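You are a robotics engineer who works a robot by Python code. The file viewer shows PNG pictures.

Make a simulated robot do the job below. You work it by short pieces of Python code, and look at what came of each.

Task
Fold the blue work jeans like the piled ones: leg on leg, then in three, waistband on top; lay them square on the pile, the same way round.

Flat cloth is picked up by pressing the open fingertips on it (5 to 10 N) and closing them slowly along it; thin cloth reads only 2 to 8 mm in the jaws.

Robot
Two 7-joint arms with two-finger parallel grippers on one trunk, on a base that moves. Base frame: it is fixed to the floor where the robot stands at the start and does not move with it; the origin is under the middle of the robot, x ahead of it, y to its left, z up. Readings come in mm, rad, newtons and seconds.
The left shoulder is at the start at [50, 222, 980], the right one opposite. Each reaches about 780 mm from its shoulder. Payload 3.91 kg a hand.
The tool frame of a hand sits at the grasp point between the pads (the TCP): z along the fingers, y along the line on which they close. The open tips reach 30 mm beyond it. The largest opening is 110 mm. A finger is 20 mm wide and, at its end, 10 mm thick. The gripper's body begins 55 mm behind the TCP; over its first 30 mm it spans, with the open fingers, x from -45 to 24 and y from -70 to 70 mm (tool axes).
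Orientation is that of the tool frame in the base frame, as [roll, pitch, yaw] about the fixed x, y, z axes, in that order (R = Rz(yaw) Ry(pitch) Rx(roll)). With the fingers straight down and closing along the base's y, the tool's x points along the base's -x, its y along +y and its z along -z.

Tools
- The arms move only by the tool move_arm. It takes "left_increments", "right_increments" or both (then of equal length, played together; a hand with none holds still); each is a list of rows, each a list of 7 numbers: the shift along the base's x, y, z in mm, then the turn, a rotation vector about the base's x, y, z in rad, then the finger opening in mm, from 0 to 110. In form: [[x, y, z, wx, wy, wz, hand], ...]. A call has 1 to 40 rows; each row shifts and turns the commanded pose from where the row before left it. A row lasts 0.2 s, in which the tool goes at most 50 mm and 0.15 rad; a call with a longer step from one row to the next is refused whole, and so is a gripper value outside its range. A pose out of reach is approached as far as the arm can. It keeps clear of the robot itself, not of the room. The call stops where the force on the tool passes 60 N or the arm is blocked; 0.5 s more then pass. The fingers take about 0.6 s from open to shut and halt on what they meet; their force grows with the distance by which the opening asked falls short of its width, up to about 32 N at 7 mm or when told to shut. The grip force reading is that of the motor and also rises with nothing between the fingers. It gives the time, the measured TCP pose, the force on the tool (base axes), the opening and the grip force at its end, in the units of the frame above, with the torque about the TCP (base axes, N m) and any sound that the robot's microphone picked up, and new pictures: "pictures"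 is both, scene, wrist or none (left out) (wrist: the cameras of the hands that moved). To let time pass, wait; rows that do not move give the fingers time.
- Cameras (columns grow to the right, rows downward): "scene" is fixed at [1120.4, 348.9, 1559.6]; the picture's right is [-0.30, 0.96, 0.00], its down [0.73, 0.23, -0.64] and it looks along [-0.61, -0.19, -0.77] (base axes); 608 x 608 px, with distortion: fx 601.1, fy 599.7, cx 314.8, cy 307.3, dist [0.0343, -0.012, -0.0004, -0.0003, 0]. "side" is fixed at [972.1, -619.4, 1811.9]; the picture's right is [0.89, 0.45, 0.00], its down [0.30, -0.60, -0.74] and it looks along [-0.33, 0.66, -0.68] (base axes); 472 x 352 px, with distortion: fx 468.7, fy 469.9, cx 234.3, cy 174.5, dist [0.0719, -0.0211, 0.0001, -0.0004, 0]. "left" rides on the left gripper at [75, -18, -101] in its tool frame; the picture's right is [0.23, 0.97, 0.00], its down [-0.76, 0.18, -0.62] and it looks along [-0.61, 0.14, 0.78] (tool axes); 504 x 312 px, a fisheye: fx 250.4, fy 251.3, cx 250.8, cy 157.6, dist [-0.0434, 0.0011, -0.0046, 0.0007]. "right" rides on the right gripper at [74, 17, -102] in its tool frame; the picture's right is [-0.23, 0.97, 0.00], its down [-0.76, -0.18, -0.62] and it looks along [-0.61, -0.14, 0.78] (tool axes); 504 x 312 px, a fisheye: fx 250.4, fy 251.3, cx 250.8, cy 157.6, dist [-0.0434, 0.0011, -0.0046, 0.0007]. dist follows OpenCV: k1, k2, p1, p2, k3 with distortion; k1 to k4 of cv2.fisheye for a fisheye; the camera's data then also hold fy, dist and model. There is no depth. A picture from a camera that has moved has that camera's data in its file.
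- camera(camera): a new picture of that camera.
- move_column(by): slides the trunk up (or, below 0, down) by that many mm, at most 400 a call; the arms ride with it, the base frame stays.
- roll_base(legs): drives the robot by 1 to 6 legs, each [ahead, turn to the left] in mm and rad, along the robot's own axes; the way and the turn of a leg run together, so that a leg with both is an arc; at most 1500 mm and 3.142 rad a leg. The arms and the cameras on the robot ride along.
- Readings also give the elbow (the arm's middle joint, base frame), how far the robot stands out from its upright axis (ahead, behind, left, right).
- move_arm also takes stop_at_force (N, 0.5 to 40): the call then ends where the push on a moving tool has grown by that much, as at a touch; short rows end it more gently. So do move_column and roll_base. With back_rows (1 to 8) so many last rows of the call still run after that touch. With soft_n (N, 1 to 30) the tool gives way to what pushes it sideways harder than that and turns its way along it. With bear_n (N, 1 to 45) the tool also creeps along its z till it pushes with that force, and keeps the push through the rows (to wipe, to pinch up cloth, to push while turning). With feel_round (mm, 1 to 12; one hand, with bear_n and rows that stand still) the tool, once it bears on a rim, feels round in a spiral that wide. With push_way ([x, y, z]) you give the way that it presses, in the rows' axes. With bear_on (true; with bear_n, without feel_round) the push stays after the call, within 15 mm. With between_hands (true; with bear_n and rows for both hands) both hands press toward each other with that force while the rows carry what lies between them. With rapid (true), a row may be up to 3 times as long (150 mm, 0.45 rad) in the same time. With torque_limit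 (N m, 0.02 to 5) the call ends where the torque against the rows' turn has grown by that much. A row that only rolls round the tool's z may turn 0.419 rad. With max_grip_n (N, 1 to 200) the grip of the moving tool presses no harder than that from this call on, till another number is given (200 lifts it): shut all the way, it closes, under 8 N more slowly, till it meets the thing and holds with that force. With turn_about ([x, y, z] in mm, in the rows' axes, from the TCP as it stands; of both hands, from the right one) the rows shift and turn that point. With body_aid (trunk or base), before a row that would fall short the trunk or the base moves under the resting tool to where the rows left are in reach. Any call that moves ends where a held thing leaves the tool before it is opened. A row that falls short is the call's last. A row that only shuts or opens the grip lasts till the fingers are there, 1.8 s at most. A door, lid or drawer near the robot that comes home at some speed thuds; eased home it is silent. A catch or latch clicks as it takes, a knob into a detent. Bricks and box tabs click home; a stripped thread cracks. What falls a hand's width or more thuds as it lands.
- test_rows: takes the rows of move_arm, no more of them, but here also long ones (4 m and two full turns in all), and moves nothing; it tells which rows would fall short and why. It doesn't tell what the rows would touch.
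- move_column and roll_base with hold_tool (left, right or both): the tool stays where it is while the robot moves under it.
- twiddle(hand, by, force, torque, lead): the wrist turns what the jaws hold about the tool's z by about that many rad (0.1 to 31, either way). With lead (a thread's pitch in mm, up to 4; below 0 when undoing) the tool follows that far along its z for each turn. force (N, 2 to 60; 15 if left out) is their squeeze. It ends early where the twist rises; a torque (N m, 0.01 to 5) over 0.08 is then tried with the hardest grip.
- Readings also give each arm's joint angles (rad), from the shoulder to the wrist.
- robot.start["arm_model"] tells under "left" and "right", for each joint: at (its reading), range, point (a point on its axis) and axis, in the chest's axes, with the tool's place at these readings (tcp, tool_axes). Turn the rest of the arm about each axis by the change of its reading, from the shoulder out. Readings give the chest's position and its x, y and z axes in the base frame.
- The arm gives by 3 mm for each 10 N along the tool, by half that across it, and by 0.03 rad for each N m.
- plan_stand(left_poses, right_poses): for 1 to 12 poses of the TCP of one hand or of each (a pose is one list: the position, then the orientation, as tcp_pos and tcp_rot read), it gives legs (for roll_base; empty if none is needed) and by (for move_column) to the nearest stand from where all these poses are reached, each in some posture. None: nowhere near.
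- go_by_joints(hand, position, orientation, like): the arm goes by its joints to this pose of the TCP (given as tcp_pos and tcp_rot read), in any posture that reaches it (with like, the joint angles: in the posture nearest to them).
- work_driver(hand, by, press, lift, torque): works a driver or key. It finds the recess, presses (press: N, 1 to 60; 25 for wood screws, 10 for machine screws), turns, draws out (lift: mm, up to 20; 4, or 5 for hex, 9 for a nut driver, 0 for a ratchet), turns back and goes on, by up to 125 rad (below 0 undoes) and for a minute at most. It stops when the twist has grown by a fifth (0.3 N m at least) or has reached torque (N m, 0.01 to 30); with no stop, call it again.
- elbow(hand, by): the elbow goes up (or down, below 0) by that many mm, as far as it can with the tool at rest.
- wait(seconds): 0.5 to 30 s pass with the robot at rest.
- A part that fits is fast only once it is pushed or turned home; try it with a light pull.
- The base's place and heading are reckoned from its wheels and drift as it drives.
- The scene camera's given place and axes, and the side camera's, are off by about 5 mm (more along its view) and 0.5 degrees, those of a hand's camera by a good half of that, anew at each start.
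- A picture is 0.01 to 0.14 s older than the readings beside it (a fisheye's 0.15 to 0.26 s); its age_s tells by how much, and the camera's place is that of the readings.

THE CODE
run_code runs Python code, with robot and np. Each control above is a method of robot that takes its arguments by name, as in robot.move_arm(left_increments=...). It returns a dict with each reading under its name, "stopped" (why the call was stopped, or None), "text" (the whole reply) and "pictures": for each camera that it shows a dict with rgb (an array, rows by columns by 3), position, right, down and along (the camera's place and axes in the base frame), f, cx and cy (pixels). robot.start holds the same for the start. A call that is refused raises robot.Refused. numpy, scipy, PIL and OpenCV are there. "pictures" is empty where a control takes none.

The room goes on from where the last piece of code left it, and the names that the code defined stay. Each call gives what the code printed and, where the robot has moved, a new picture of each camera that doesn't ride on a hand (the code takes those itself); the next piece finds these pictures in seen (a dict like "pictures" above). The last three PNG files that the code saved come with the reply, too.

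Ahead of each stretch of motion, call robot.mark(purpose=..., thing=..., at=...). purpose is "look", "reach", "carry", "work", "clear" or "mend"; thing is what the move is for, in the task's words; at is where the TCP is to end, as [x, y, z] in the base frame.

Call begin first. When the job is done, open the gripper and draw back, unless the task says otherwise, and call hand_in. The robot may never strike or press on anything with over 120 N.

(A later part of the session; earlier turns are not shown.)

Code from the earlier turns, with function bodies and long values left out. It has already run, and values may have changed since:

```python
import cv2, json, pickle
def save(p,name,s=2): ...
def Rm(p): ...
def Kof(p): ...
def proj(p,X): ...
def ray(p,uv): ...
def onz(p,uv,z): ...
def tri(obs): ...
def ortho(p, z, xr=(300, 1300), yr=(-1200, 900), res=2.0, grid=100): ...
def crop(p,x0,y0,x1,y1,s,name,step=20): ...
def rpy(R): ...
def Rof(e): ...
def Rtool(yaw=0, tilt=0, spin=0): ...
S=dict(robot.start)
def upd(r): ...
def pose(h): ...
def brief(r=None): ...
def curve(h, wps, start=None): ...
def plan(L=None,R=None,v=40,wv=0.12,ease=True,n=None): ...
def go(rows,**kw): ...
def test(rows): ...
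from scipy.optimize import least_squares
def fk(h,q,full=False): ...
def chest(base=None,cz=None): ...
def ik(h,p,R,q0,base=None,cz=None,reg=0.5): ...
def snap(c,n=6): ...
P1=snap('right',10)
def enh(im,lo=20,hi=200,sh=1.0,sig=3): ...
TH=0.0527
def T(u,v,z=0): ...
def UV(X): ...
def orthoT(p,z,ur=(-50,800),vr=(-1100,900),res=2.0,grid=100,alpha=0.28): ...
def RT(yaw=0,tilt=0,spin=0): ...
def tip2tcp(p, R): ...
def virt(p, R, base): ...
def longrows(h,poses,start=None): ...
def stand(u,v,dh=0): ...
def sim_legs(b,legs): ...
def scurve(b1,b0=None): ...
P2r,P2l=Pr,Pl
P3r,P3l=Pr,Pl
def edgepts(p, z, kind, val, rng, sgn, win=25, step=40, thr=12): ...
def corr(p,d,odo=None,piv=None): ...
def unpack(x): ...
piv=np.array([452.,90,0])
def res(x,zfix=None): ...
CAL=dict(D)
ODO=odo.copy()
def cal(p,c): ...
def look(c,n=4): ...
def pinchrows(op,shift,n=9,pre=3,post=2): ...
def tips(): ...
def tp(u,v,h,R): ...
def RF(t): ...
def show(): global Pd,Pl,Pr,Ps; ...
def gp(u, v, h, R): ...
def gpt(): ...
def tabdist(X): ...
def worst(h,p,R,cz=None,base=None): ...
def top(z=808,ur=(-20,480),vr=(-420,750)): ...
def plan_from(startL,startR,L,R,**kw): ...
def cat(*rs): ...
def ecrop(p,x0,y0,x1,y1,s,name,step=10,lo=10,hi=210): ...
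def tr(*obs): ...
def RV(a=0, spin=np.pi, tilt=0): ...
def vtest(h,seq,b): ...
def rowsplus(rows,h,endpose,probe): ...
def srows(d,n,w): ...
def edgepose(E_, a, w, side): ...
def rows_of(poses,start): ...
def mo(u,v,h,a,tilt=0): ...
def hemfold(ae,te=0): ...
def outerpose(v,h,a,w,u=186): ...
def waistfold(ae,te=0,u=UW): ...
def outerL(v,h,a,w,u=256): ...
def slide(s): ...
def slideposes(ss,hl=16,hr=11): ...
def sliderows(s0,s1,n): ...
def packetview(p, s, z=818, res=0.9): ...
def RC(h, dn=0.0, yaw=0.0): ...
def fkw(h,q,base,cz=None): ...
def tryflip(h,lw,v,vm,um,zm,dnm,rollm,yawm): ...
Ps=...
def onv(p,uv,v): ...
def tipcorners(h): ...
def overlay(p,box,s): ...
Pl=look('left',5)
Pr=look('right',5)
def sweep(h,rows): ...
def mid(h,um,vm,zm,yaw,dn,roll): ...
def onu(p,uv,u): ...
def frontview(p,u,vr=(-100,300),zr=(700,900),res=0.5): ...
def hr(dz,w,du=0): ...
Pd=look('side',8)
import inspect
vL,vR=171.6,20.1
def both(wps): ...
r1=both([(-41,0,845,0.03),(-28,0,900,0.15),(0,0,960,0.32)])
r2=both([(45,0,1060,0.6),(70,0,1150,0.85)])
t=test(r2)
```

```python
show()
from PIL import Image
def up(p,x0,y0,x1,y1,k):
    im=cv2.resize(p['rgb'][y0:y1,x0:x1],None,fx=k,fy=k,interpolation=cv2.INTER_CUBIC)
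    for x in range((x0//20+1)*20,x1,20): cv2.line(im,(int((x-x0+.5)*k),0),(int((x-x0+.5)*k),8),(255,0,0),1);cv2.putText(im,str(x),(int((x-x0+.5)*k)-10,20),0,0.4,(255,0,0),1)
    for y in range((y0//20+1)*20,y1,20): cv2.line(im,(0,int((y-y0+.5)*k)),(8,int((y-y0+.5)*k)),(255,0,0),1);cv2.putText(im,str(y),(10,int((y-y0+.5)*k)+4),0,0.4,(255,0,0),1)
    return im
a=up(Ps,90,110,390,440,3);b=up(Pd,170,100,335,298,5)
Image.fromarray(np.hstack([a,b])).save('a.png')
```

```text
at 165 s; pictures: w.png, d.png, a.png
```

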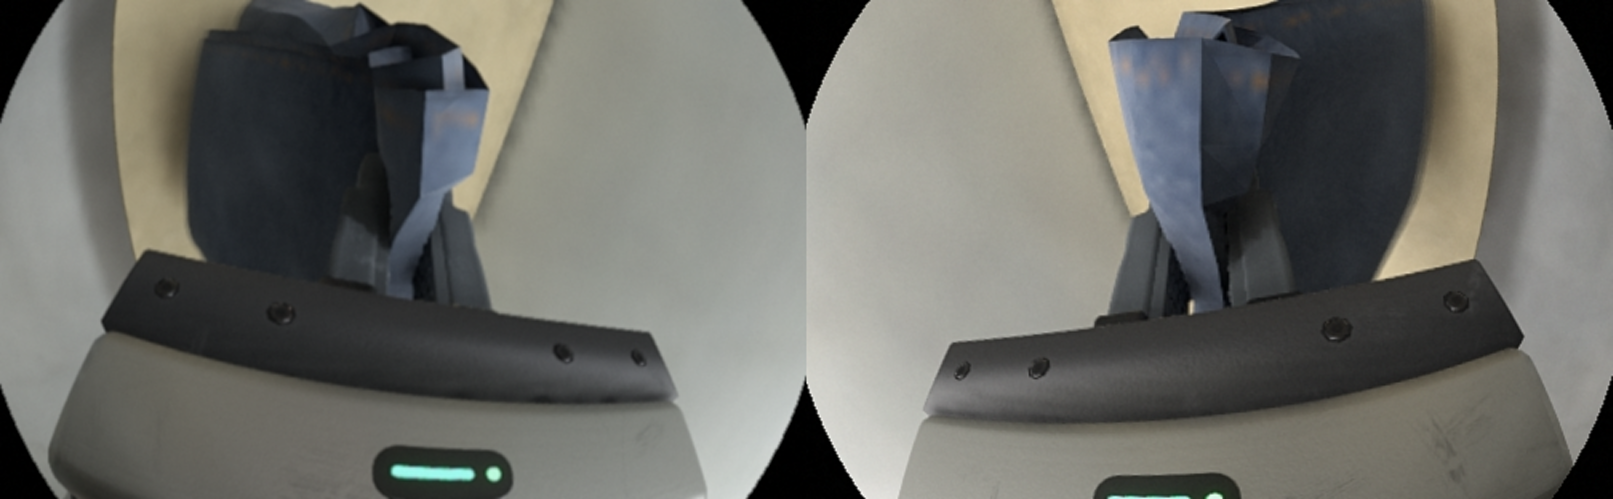

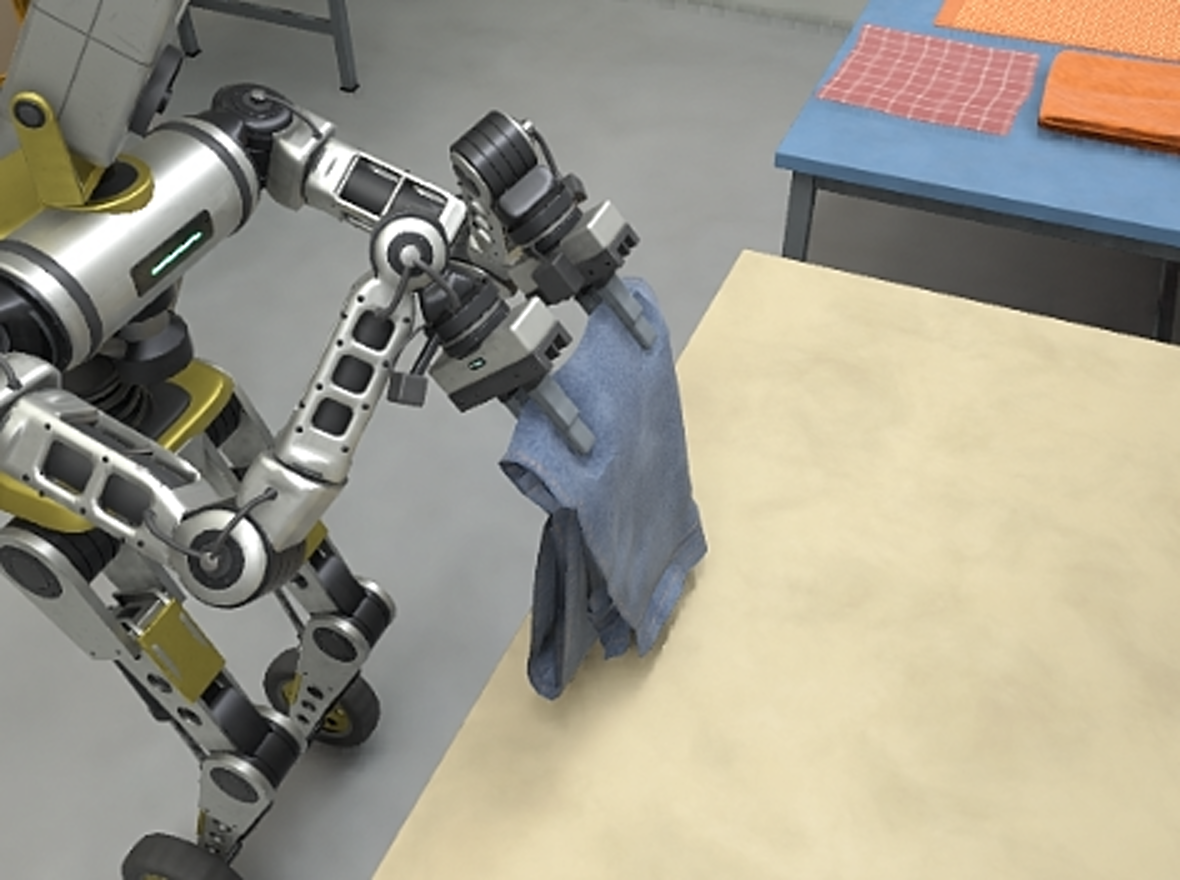

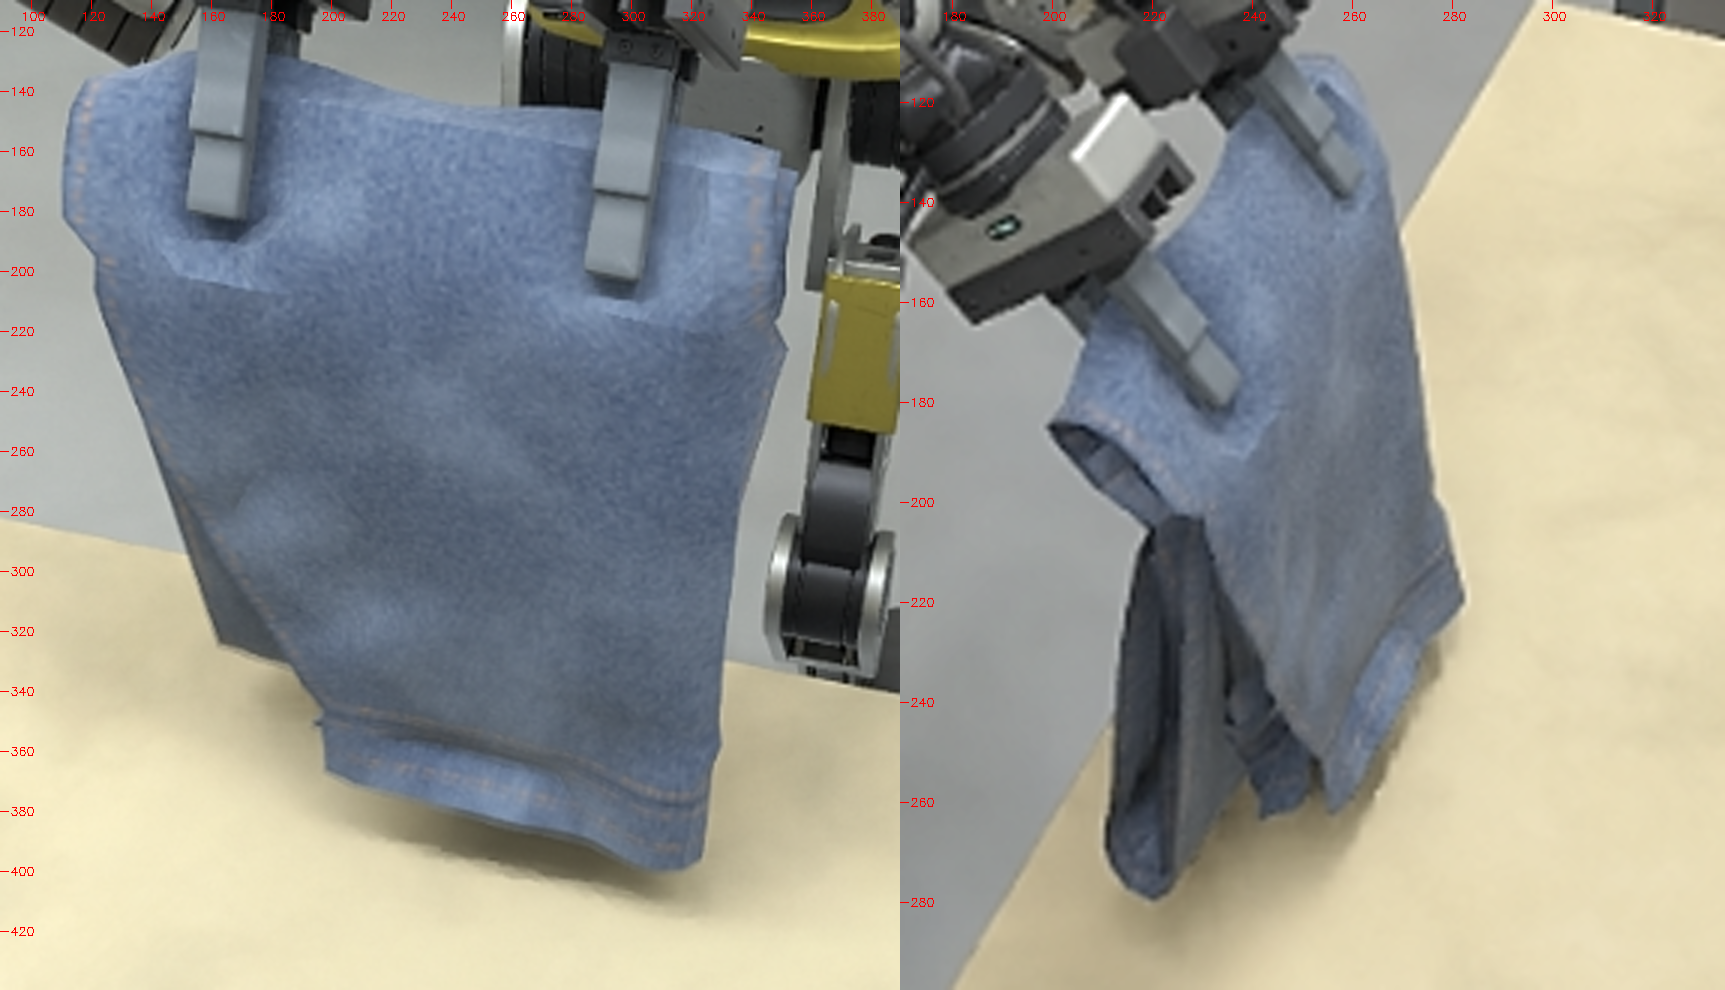

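```python
print('waist L',tr((Ps,(323,397)),(Pd,(282.5,219.5))))
print('waist R',tr((Ps,(198,366)),(Pd,(257,262))))
print('hemfold R',tr((Ps,(162,324)),(Pd,(220,279))))
print('top R',tr((Ps,(116,138)),(Pd,(199.5,185))))
print('tipL',tr((Ps,(293,202)),(Pd,(260,137))), UV(pose('left')[0]+30*pose('left')[1][:,2]))
print('tipR',tr((Ps,(161,181)),(Pd,(235,178.5))), UV(pose('right')[0]+30*pose('right')[1][:,2]))
import os,glob
print(sorted(glob.glob('*.png')))
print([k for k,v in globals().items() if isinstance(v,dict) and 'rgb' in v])
print(CAL,ODO,piv)
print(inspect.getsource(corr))
```

```text
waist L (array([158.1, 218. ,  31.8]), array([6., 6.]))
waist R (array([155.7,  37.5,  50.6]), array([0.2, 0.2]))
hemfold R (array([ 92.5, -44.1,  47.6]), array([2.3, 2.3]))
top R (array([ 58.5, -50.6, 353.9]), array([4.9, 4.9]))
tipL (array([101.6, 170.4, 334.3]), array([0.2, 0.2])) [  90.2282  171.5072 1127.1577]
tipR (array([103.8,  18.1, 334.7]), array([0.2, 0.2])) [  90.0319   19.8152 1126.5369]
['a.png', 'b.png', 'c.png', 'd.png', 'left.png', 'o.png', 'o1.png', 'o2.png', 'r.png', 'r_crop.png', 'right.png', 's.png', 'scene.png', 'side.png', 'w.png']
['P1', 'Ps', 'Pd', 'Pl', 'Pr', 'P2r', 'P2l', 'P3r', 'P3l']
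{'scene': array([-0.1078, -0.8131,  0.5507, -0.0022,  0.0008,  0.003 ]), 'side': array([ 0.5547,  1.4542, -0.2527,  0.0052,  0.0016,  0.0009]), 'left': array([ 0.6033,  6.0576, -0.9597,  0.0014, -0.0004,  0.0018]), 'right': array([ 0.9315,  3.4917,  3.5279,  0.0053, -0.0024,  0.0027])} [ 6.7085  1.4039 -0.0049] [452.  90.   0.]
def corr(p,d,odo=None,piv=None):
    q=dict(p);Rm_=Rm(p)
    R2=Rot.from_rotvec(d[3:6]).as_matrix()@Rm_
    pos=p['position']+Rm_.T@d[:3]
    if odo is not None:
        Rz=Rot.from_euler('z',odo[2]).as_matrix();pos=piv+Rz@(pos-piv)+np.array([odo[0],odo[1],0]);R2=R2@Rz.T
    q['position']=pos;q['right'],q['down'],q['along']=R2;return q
at 165 s; pictures: none, as the robot has not moved
```

```python
for n in ['P1','P2r','P2l','P3r','P3l']:
    p=globals()[n];print(n,p['rgb'].shape,np.round(UV(p['position'])),np.round(p['along'],2))
save(np.vstack([np.hstack([P2l['rgb'],P2r['rgb']]),np.hstack([P3l['rgb'],P3r['rgb']])]),'a.png',1.8)
ims=[orthoT(p,835,(-50,550),(-1150,-550),1.0,50) for p in (P2r,P3r,P2l,P3l)]
Image.fromarray(np.vstack([np.hstack(ims[:2]),np.hstack(ims[2:])])).save('b.png')
```

```text
P1 (312, 504, 3) [-165. -451. 1217.] [ 0.68 -0.65 -0.34]
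P2r (312, 504, 3) [ 323. -359. 1216.] [ 0.72 -0.61 -0.34]
P2l (312, 504, 3) [ 148.  319. 1238.] [ 0.6   0.18 -0.78]
P3r (312, 504, 3) [ 543. -334. 1126.] [-0.06  0.14 -0.99]
P3l (312, 504, 3) [ 516.  565. 1146.] [-0.05 -0.14 -0.99]
at 165 s; pictures: a.png, b.png
```

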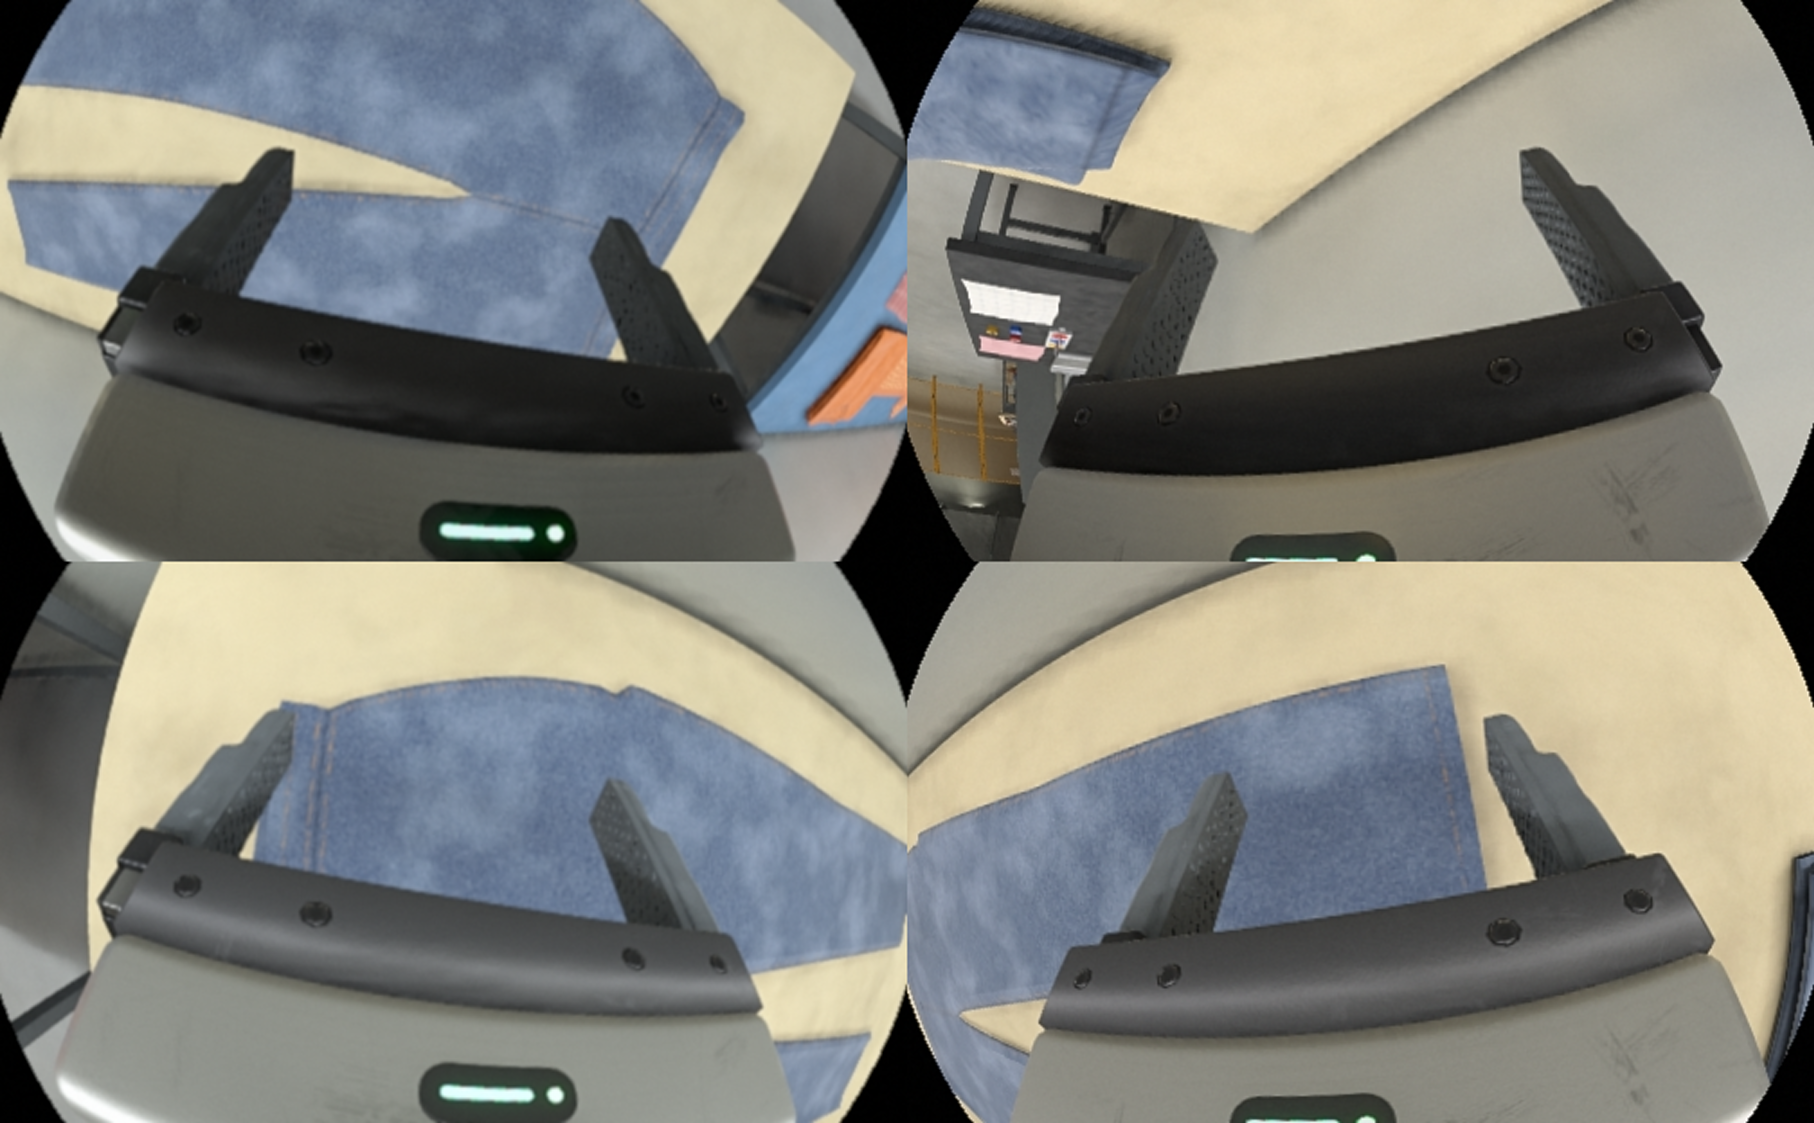

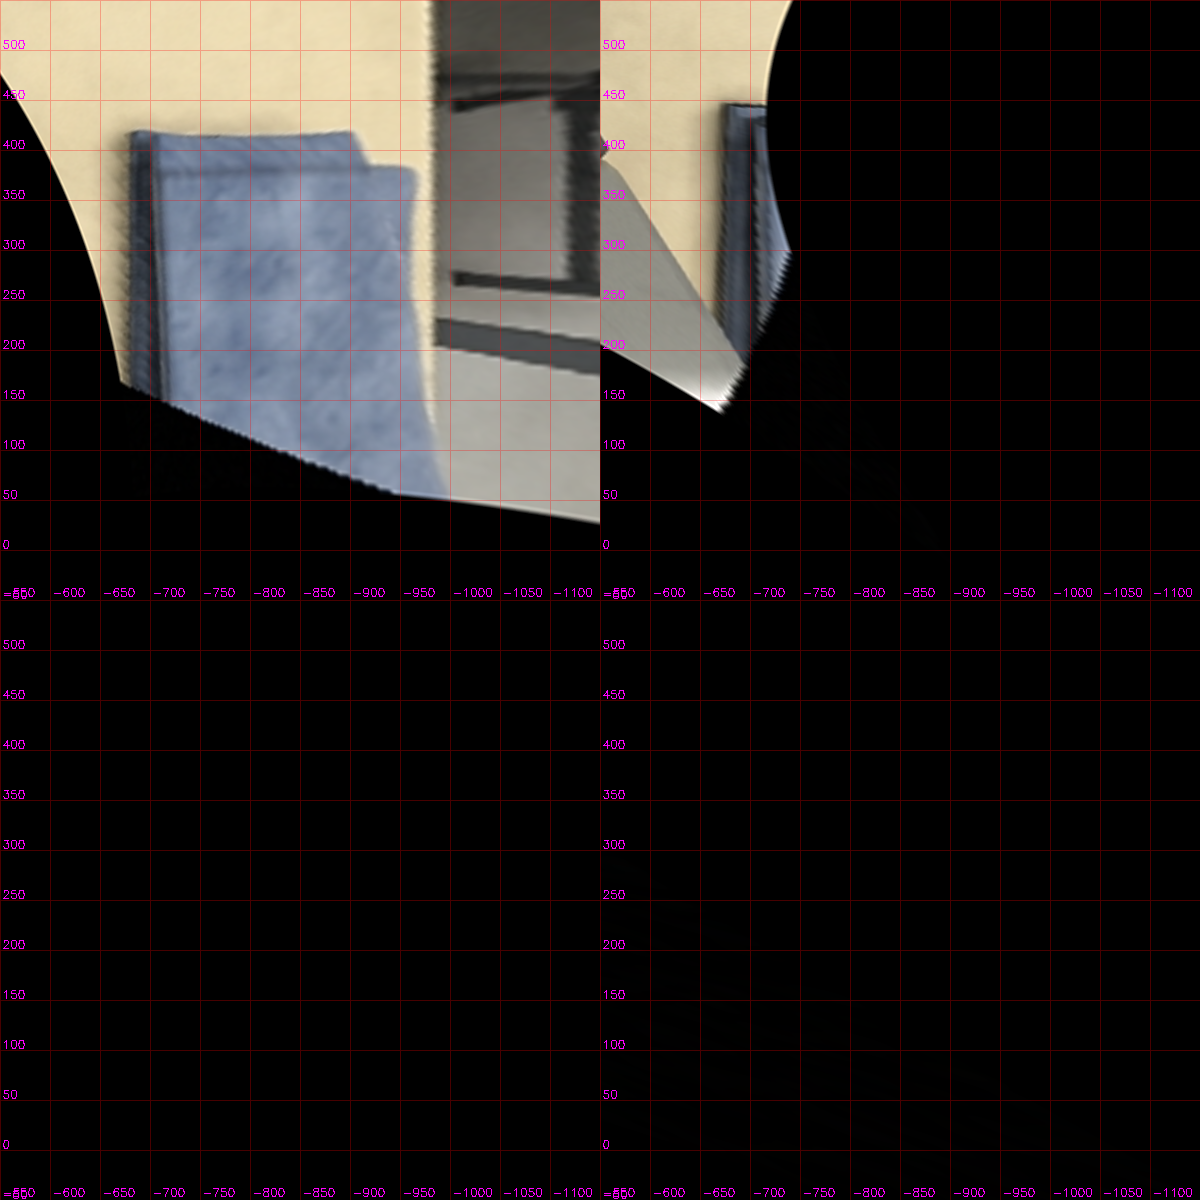

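```python
crop(P1,0,0,504,312,3,'a.png',20)
crop(P2r,0,70,170,260,7,'b.png',10)
print(robot.start['stands out'])
print('wheel', np.round(UV(onz(Pd,np.array([[135,296],[70,340]]),20))), np.round(UV(onz(Ps,np.array([[392,340]]),20))))
print('base',UV(np.array([*S['robot x, y, heading'][:2],0])))
print('h150 far corner',np.round(UV(onz(Ps,np.array([[126,426],[118,441],[307,477],[303,496]]),808))))
```

```text
[380.0, 290.0, 470.0, 390.0]
wheel [[-470.  248.   20.]
 [-600.  -25.   20.]] [[-597.  276.   20.]]
base [-484.3928   88.839     0.    ]
h150 far corner [[249. -39. 808.]
 [273. -40. 808.]
 [261. 225. 808.]
 [288. 226. 808.]]
at 165 s; pictures: a.png, b.png
```

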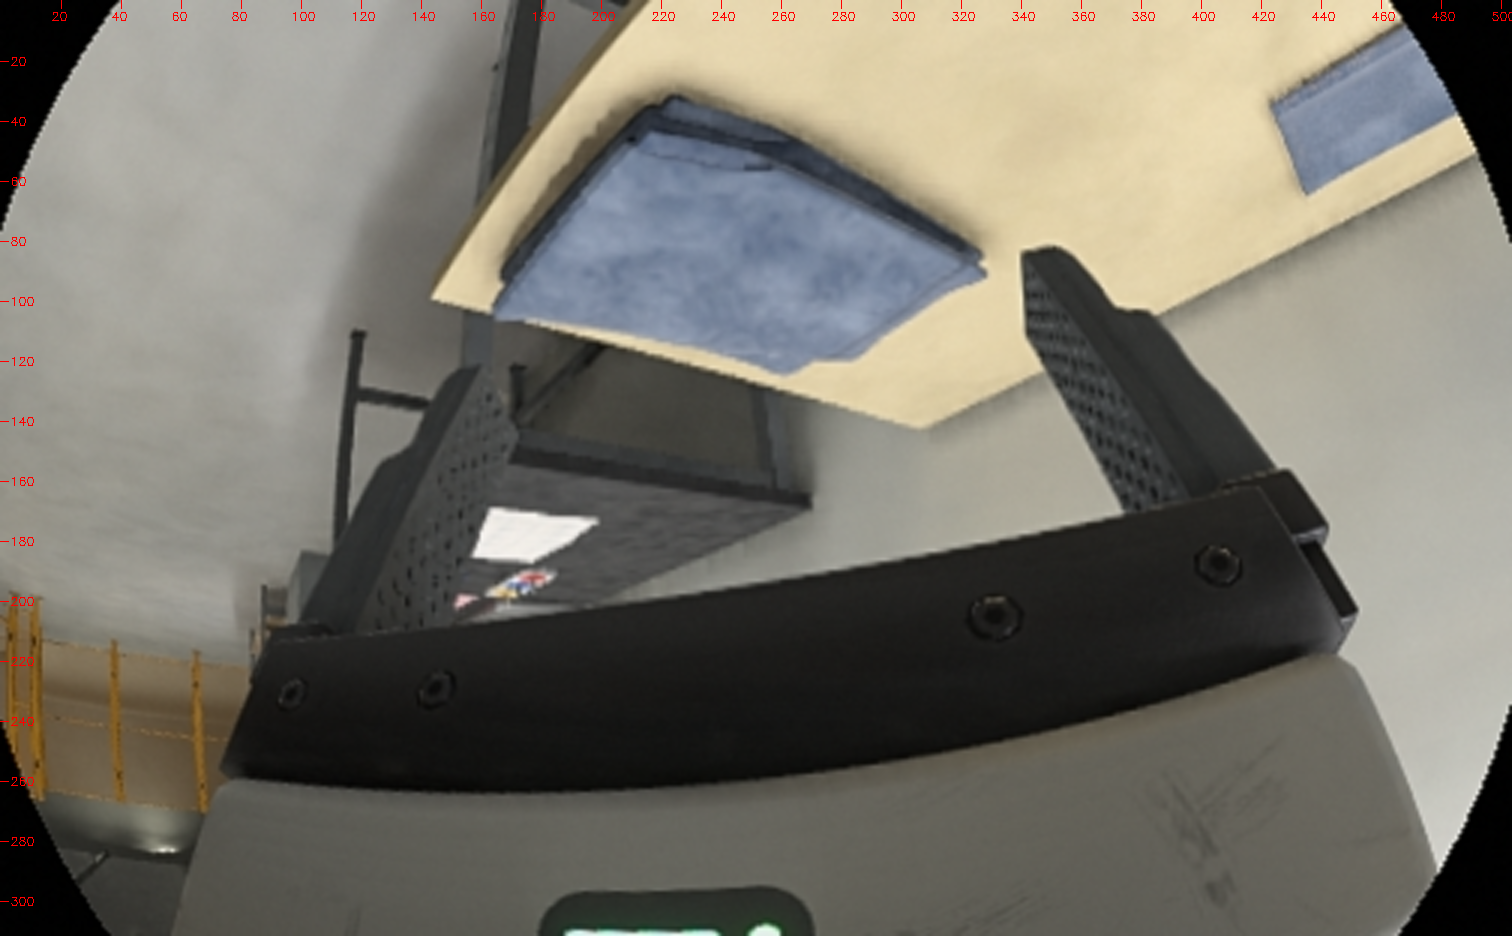

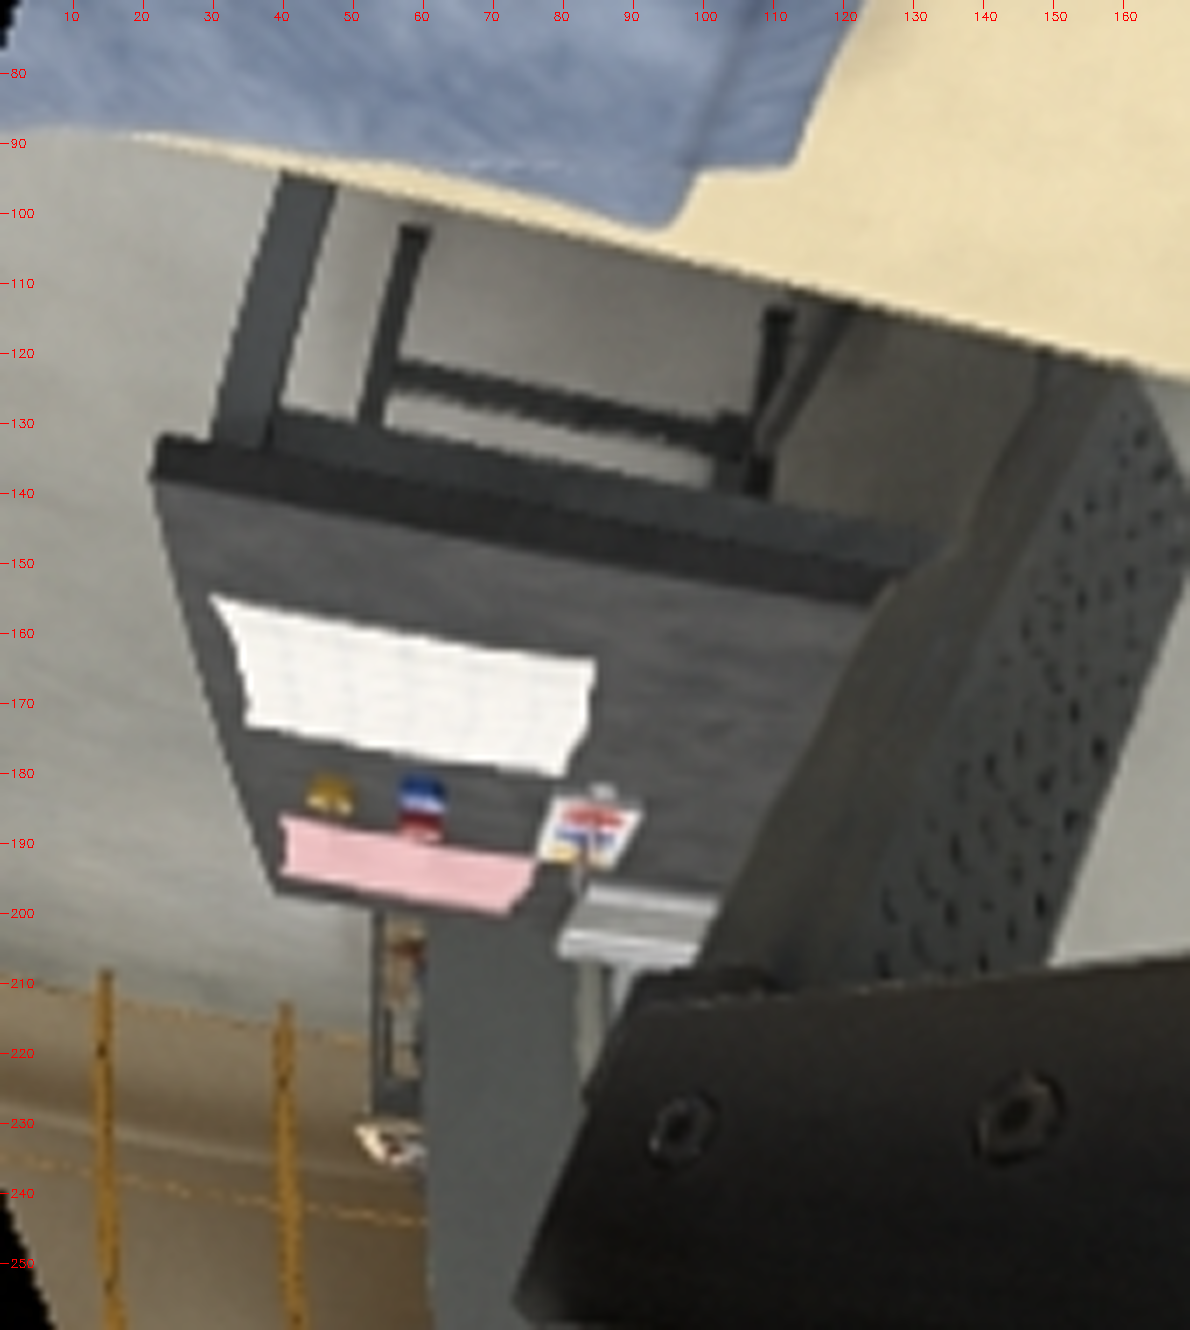

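```python
print('cloth a',tr((P1,(162,168.5)),(P2r,(30,154.5))))
print('cloth b',tr((P1,(198.5,173.5)),(P2r,(84.5,164))))
print('cloth c',tr((P1,(156.5,185)),(P2r,(35,173))))
for z in (750,800,850):print(z,np.round(UV(onz(P2r,np.array([[21.5,138.5],[122,156],[39,197]]),z))).tolist(),np.round(UV(onz(P1,np.array([[172,154],[269,168]]),z))).tolist())
print('leg',np.round(UV(onz(P1,np.array([[119,110]]),0))))
print(S['stands out'])
b0=np.array(S['robot x, y, heading']);b1=np.array(stand(-310,-842))
def f(z):
    a1,d,a3=z;R_=150
    return sim_legs(b0,[[0,a1],[d,0],[R_*a3,a3]])-b1
s=least_squares(lambda z:f(z)*[1,1,500],[-1.5,800,1.5]);print(s.x,s.fun)
a1,d,a3=s.x;legs=[[0,float(a1)],[float(d),0],[float(150*a3),float(a3)]]
for k,(dd,aa) in enumerate(legs):
    for fr in np.linspace(0,1,7):
        b=sim_legs(b0,legs[:k]+[[dd*fr,aa*fr]]);c,s_=np.cos(b[2]),np.sin(b[2])
        print(k,np.round(UV(np.array([b[0],b[1],0]))[:2]),[np.round(UV(np.array([b[0]+c*x-s_*y,b[1]+s_*x+c*y,0]))[:2]).tolist() for x,y in((640,140),(640,-140))])
```

```text
cloth a (array([  169.5, -1304.8,   100.7]), array([2.8, 2.8]))
cloth b (array([  426.8, -1466.3,    44. ]), array([2.5, 2.5]))
cloth c (array([  188.9, -1423.3,   133.8]), array([2.7, 2.7]))
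750 [[63.0, -1541.0, 750.0], [629.0, -1522.0, 750.0], [69.0, -2958.0, 750.0]] [[301.0, -1502.0, 750.0], [953.0, -1487.0, 750.0]]
800 [[91.0, -1414.0, 800.0], [596.0, -1397.0, 800.0], [96.0, -2679.0, 800.0]] [[251.0, -1390.0, 800.0], [833.0, -1376.0, 800.0]]
850 [[119.0, -1288.0, 850.0], [563.0, -1273.0, 850.0], [123.0, -2401.0, 850.0]] [[201.0, -1277.0, 850.0], [714.0, -1265.0, 850.0]]
leg [[  155. -2423.     0.]]
[580.0, 290.0, 300.0, 300.0]
[ -1.55   785.8896   1.5397] [-0.  0. -0.]
0 [-484.   89.] [[154.0, 235.0], [157.0, -45.0]]
0 [-484.   89.] [[170.0, 67.0], [102.0, -204.0]]
0 [-484.   89.] [[143.0, -99.0], [7.0, -344.0]]
0 [-484.   89.] [[74.0, -253.0], [-119.0, -455.0]]
0 [-484.   89.] [[-32.0, -385.0], [-271.0, -530.0]]
0 [-484.   89.] [[-168.0, -485.0], [-436.0, -564.0]]
0 [-484.   89.] [[-325.0, -546.0], [-604.0, -555.0]]
1 [-484.   89.] [[-325.0, -546.0], [-604.0, -555.0]]
1 [-480.  -42.] [[-320.0, -677.0], [-600.0, -686.0]]
1 [-476. -173.] [[-316.0, -808.0], [-596.0, -817.0]]
1 [-472. -304.] [[-312.0, -939.0], [-592.0, -948.0]]
1 [-468. -435.] [[-308.0, -1070.0], [-588.0, -1079.0]]
1 [-464. -566.] [[-304.0, -1201.0], [-584.0, -1210.0]]
1 [-460. -697.] [[-300.0, -1332.0], [-580.0, -1341.0]]
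2 [-460. -697.] [[-300.0, -1332.0], [-580.0, -1341.0]]
2 [-454. -735.] [[-138.0, -1309.0], [-406.0, -1388.0]]
2 [-438. -770.] [[13.0, -1245.0], [-227.0, -1390.0]]
2 [-414. -800.] [[143.0, -1145.0], [-52.0, -1346.0]]
2 [-384. -823.] [[243.0, -1015.0], [105.0, -1259.0]]
2 [-348. -837.] [[307.0, -864.0], [235.0, -1135.0]]
2 [-310. -842.] [[330.0, -702.0], [330.0, -982.0]]
at 165 s; pictures: none, as the robot has not moved
```

```python
robot.mark(purpose='carry',thing='folded blue work jeans to the pile',at=[float(x) for x in T(255,-840,1220)])
r=upd(robot.move_column(by=70));brief(r)
print(S['trunk travel left (down, up)'],S['left_joint angles'],S['right_joint angles'])
b1=np.array(stand(-295,-840));vc=-838
wps=[(330,1200,0.82),(395,1165,0.78),(365,1125,0.75),(290,1060,0.65),(190,985,0.52),(110,915,0.42),(64,860,0.36)]
Lw=[(*virt(T(u,vc+75.7,z),RC('left',dn),b1),0) for u,z,dn in wps];Rw=[(*virt(T(u,vc-75.7,z),RC('right',dn),b1),0) for u,z,dn in wps]
t=test(plan(L=Lw,R=Rw,v=40))
for u,z,dn in wps: print(u,z,worst('left',T(u,vc+75.7,z),RC('left',dn),base=b1))
```

```text
t 166.9 stopped None base [67.7, 63.2, 0.063] chest [71.4, 63.2, 1231.1]
  left [617.0, 175.7, 1218.4] [2.421, 0.004, 1.627] F [1.1, 0.2, -2.6] w 9.9 g 29.3 elb [388.0, 324.0, 1140.0]
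  right [625.6, 23.7, 1217.8] [-2.426, -0.002, -1.524] F [-0.5, 0.2, -3.4] w 13.7 g 31.7 elb [421.0, -157.0, 1146.0]
[-473.0, 10.0] [1.206, 0.096, -0.592, 1.669, 0.379, -2.002, -0.904] [1.227, 0.105, -0.628, 1.658, 0.398, -2.007, -0.855]
16 rows: every row is in reach
330 1200 (480, 322, 539)
395 1165 (529, 340, 499)
365 1125 (493, 284, 455)
290 1060 (414, 208, 375)
190 985 (342, 210, 279)
110 915 (333, 203, 203)
64 860 (361, 170, 170)
at 167 s; pictures: scene, side
```

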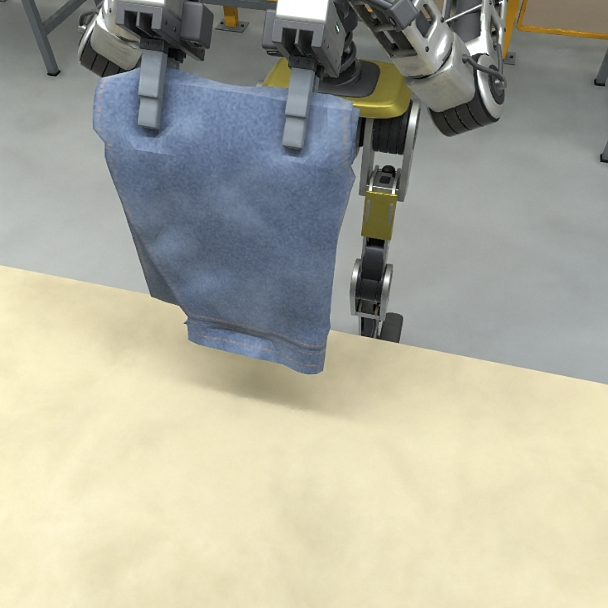

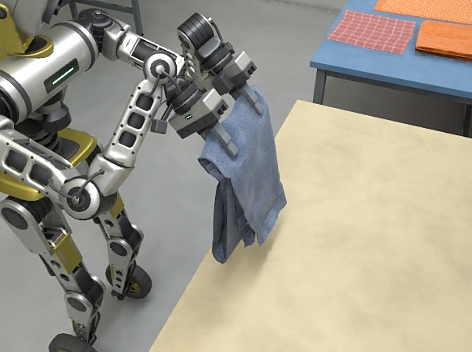

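```python
b0=np.array(S['robot x, y, heading']);b2=np.array(stand(-495,-838))
dv=b2[:2]-b0[:2];hd=np.arctan2(dv[1],dv[0])
legs=[[0.0,float(hd-b0[2])],[float(np.linalg.norm(dv)),0.0],[0.0,float(b2[2]-hd)]]
print(legs,sim_legs(b0,legs),b2)
r=upd(robot.roll_base(legs=legs));brief(r);print(r['text'][:300])
show()
```

```text
[[0.0, -1.5926480647419439], [926.8956010909251, 0.0], [0.0, 1.582348064741944]] [ 105.8294 -862.911     0.0527] [ 105.8294 -862.911     0.0527]
t 181.0 stopped None base [120.6, -875.5, 0.064] chest [121.5, -879.2, 1231.1]
  left [667.6, -766.9, 1219.6] [2.426, -0.002, 1.625] F [-0.5, 0.6, -3.8] w 9.5 g 27.8 elb [439.0, -619.0, 1142.0]
  right [675.8, -918.5, 1218.7] [-2.428, 0.0, -1.527] F [0.1, -1.0, -3.4] w 13.5 g 31.7 elb [471.0, -1098.0, 1147.0]
time: 181.0
left_tcp_pos: [667.6, -766.9, 1219.6]
left_tcp_rot: [2.426, -0.002, 1.625]
left_contact_force: [-0.5, 0.6, -3.8]
left_ft_torque: [-0.18, -0.35, -0.51]
left_width: 9.5
left_gripper_force: 27.8
left_joint angles: [1.213, 0.094, -0.592, 1.658, 0.382, -2.005, -0.909]
left_elbow: [439.0, -619
at 182 s; pictures: scene, side, w.png, d.png
```

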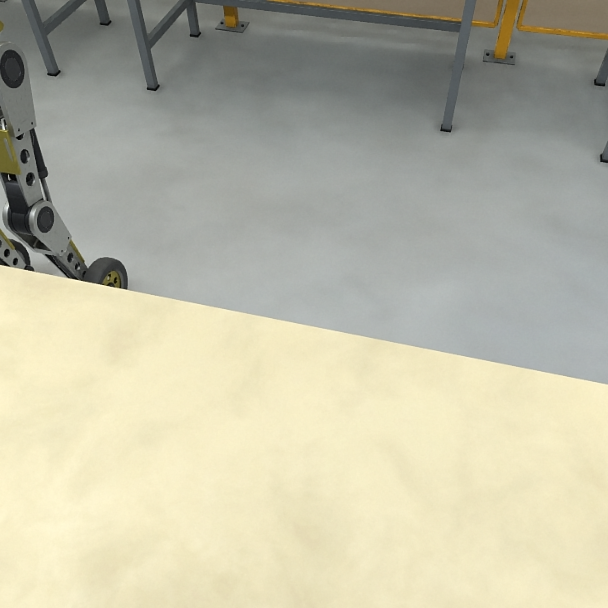

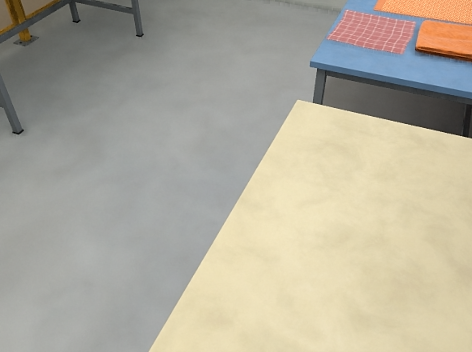

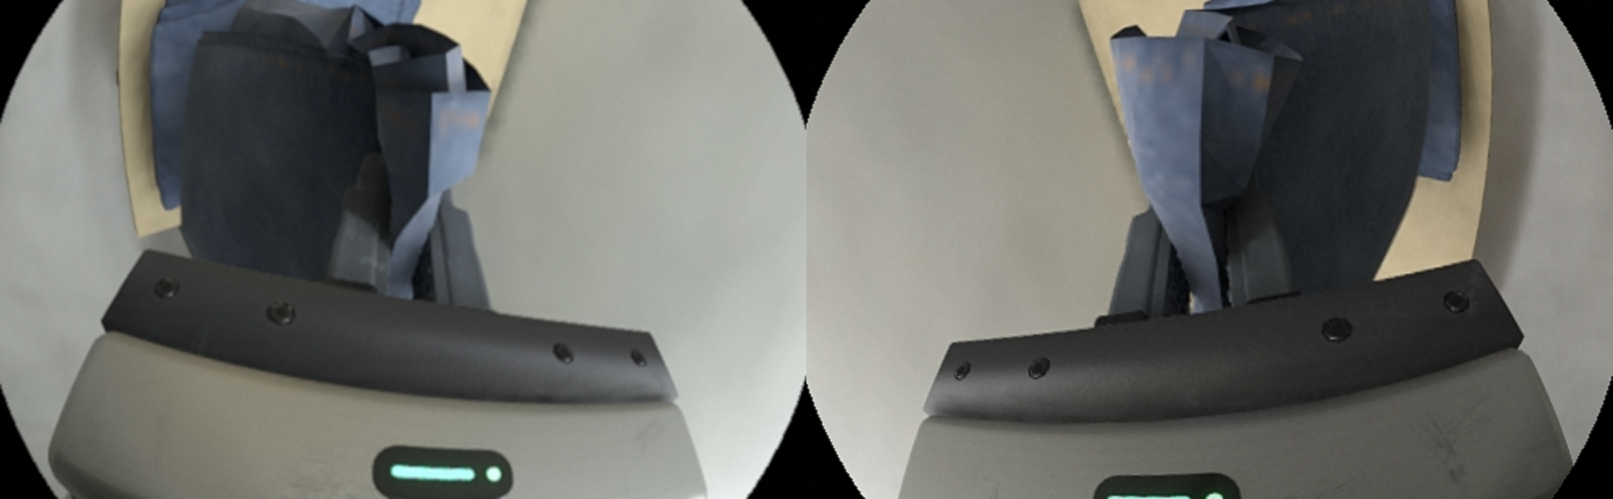

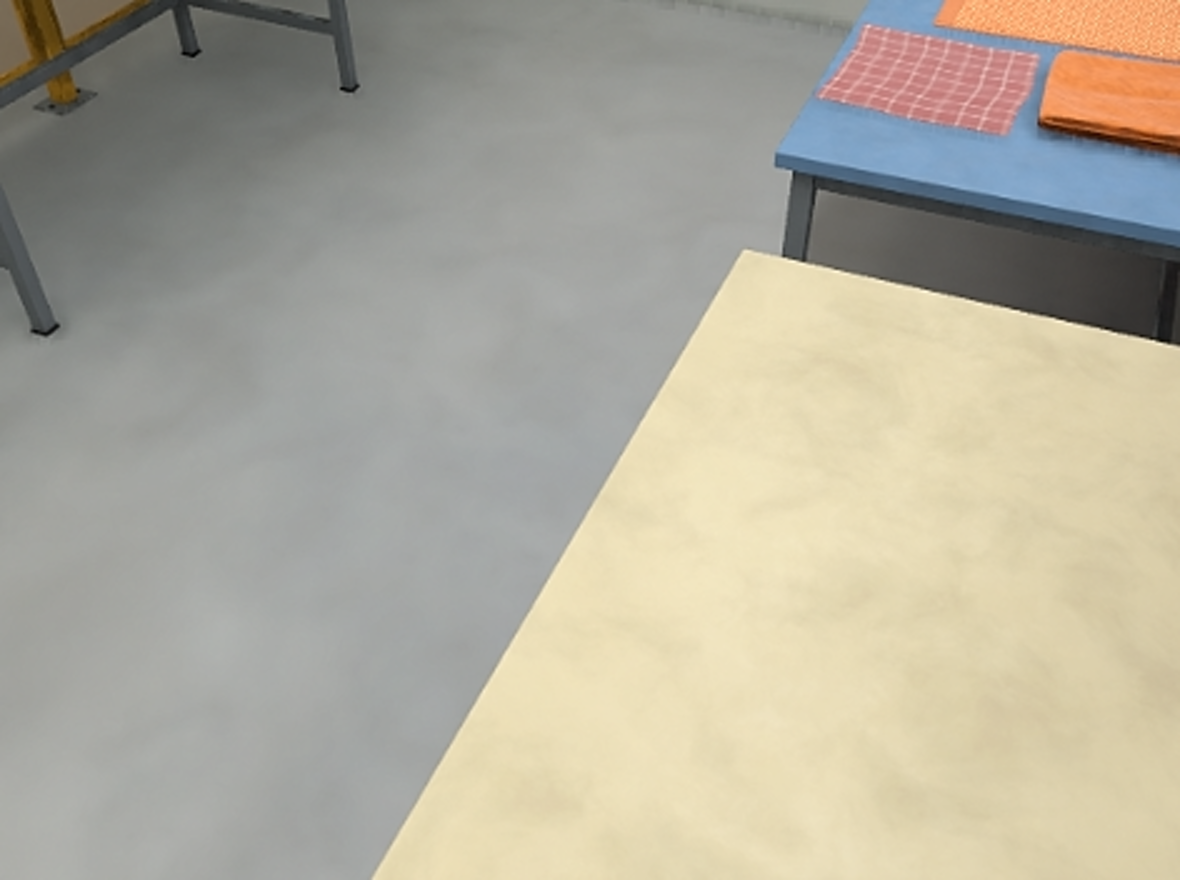

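```python
Q1l,Q1r=Pl,Pr
print('base',UV(np.array([*S['robot x, y, heading'][:2],0])),S['robot x, y, heading'][2]-TH, UV(pose('left')[0]),UV(pose('right')[0]))
def E(p):
    q=dict(p);q['rgb']=enh(p['rgb'],10,210,0.8,1.2);return q
Image.fromarray(np.hstack([orthoT(E(p),800,(-100,500),(-1150,-550),0.8,50) for p in (Pl,Pr)])).save('a.png')
Image.fromarray(np.hstack([orthoT(E(p),835,(-100,500),(-1150,-550),0.8,50) for p in (Pl,Pr)])).save('b.png')
for p in (Pl,Pr):
    e=edgepts(p,800,'u',0,(-1030,-450),1,win=35,step=40);print([(round(x[2]),round(x[1],1)) for x in e])
```

```text
base [-480.913  -851.3496    0.    ] 0.011300000000000004 [  71.0481 -771.7139 1219.6   ] [  71.2511 -923.5354 1218.7   ]
[(-1030, np.float64(13.5)), (-750, np.float64(10.5))]
[(-750, np.float64(9.5)), (-710, np.float64(9.5)), (-670, np.float64(9.0)), (-630, np.float64(8.5)), (-590, np.float64(9.5))]
at 182 s; pictures: a.png, b.png
```

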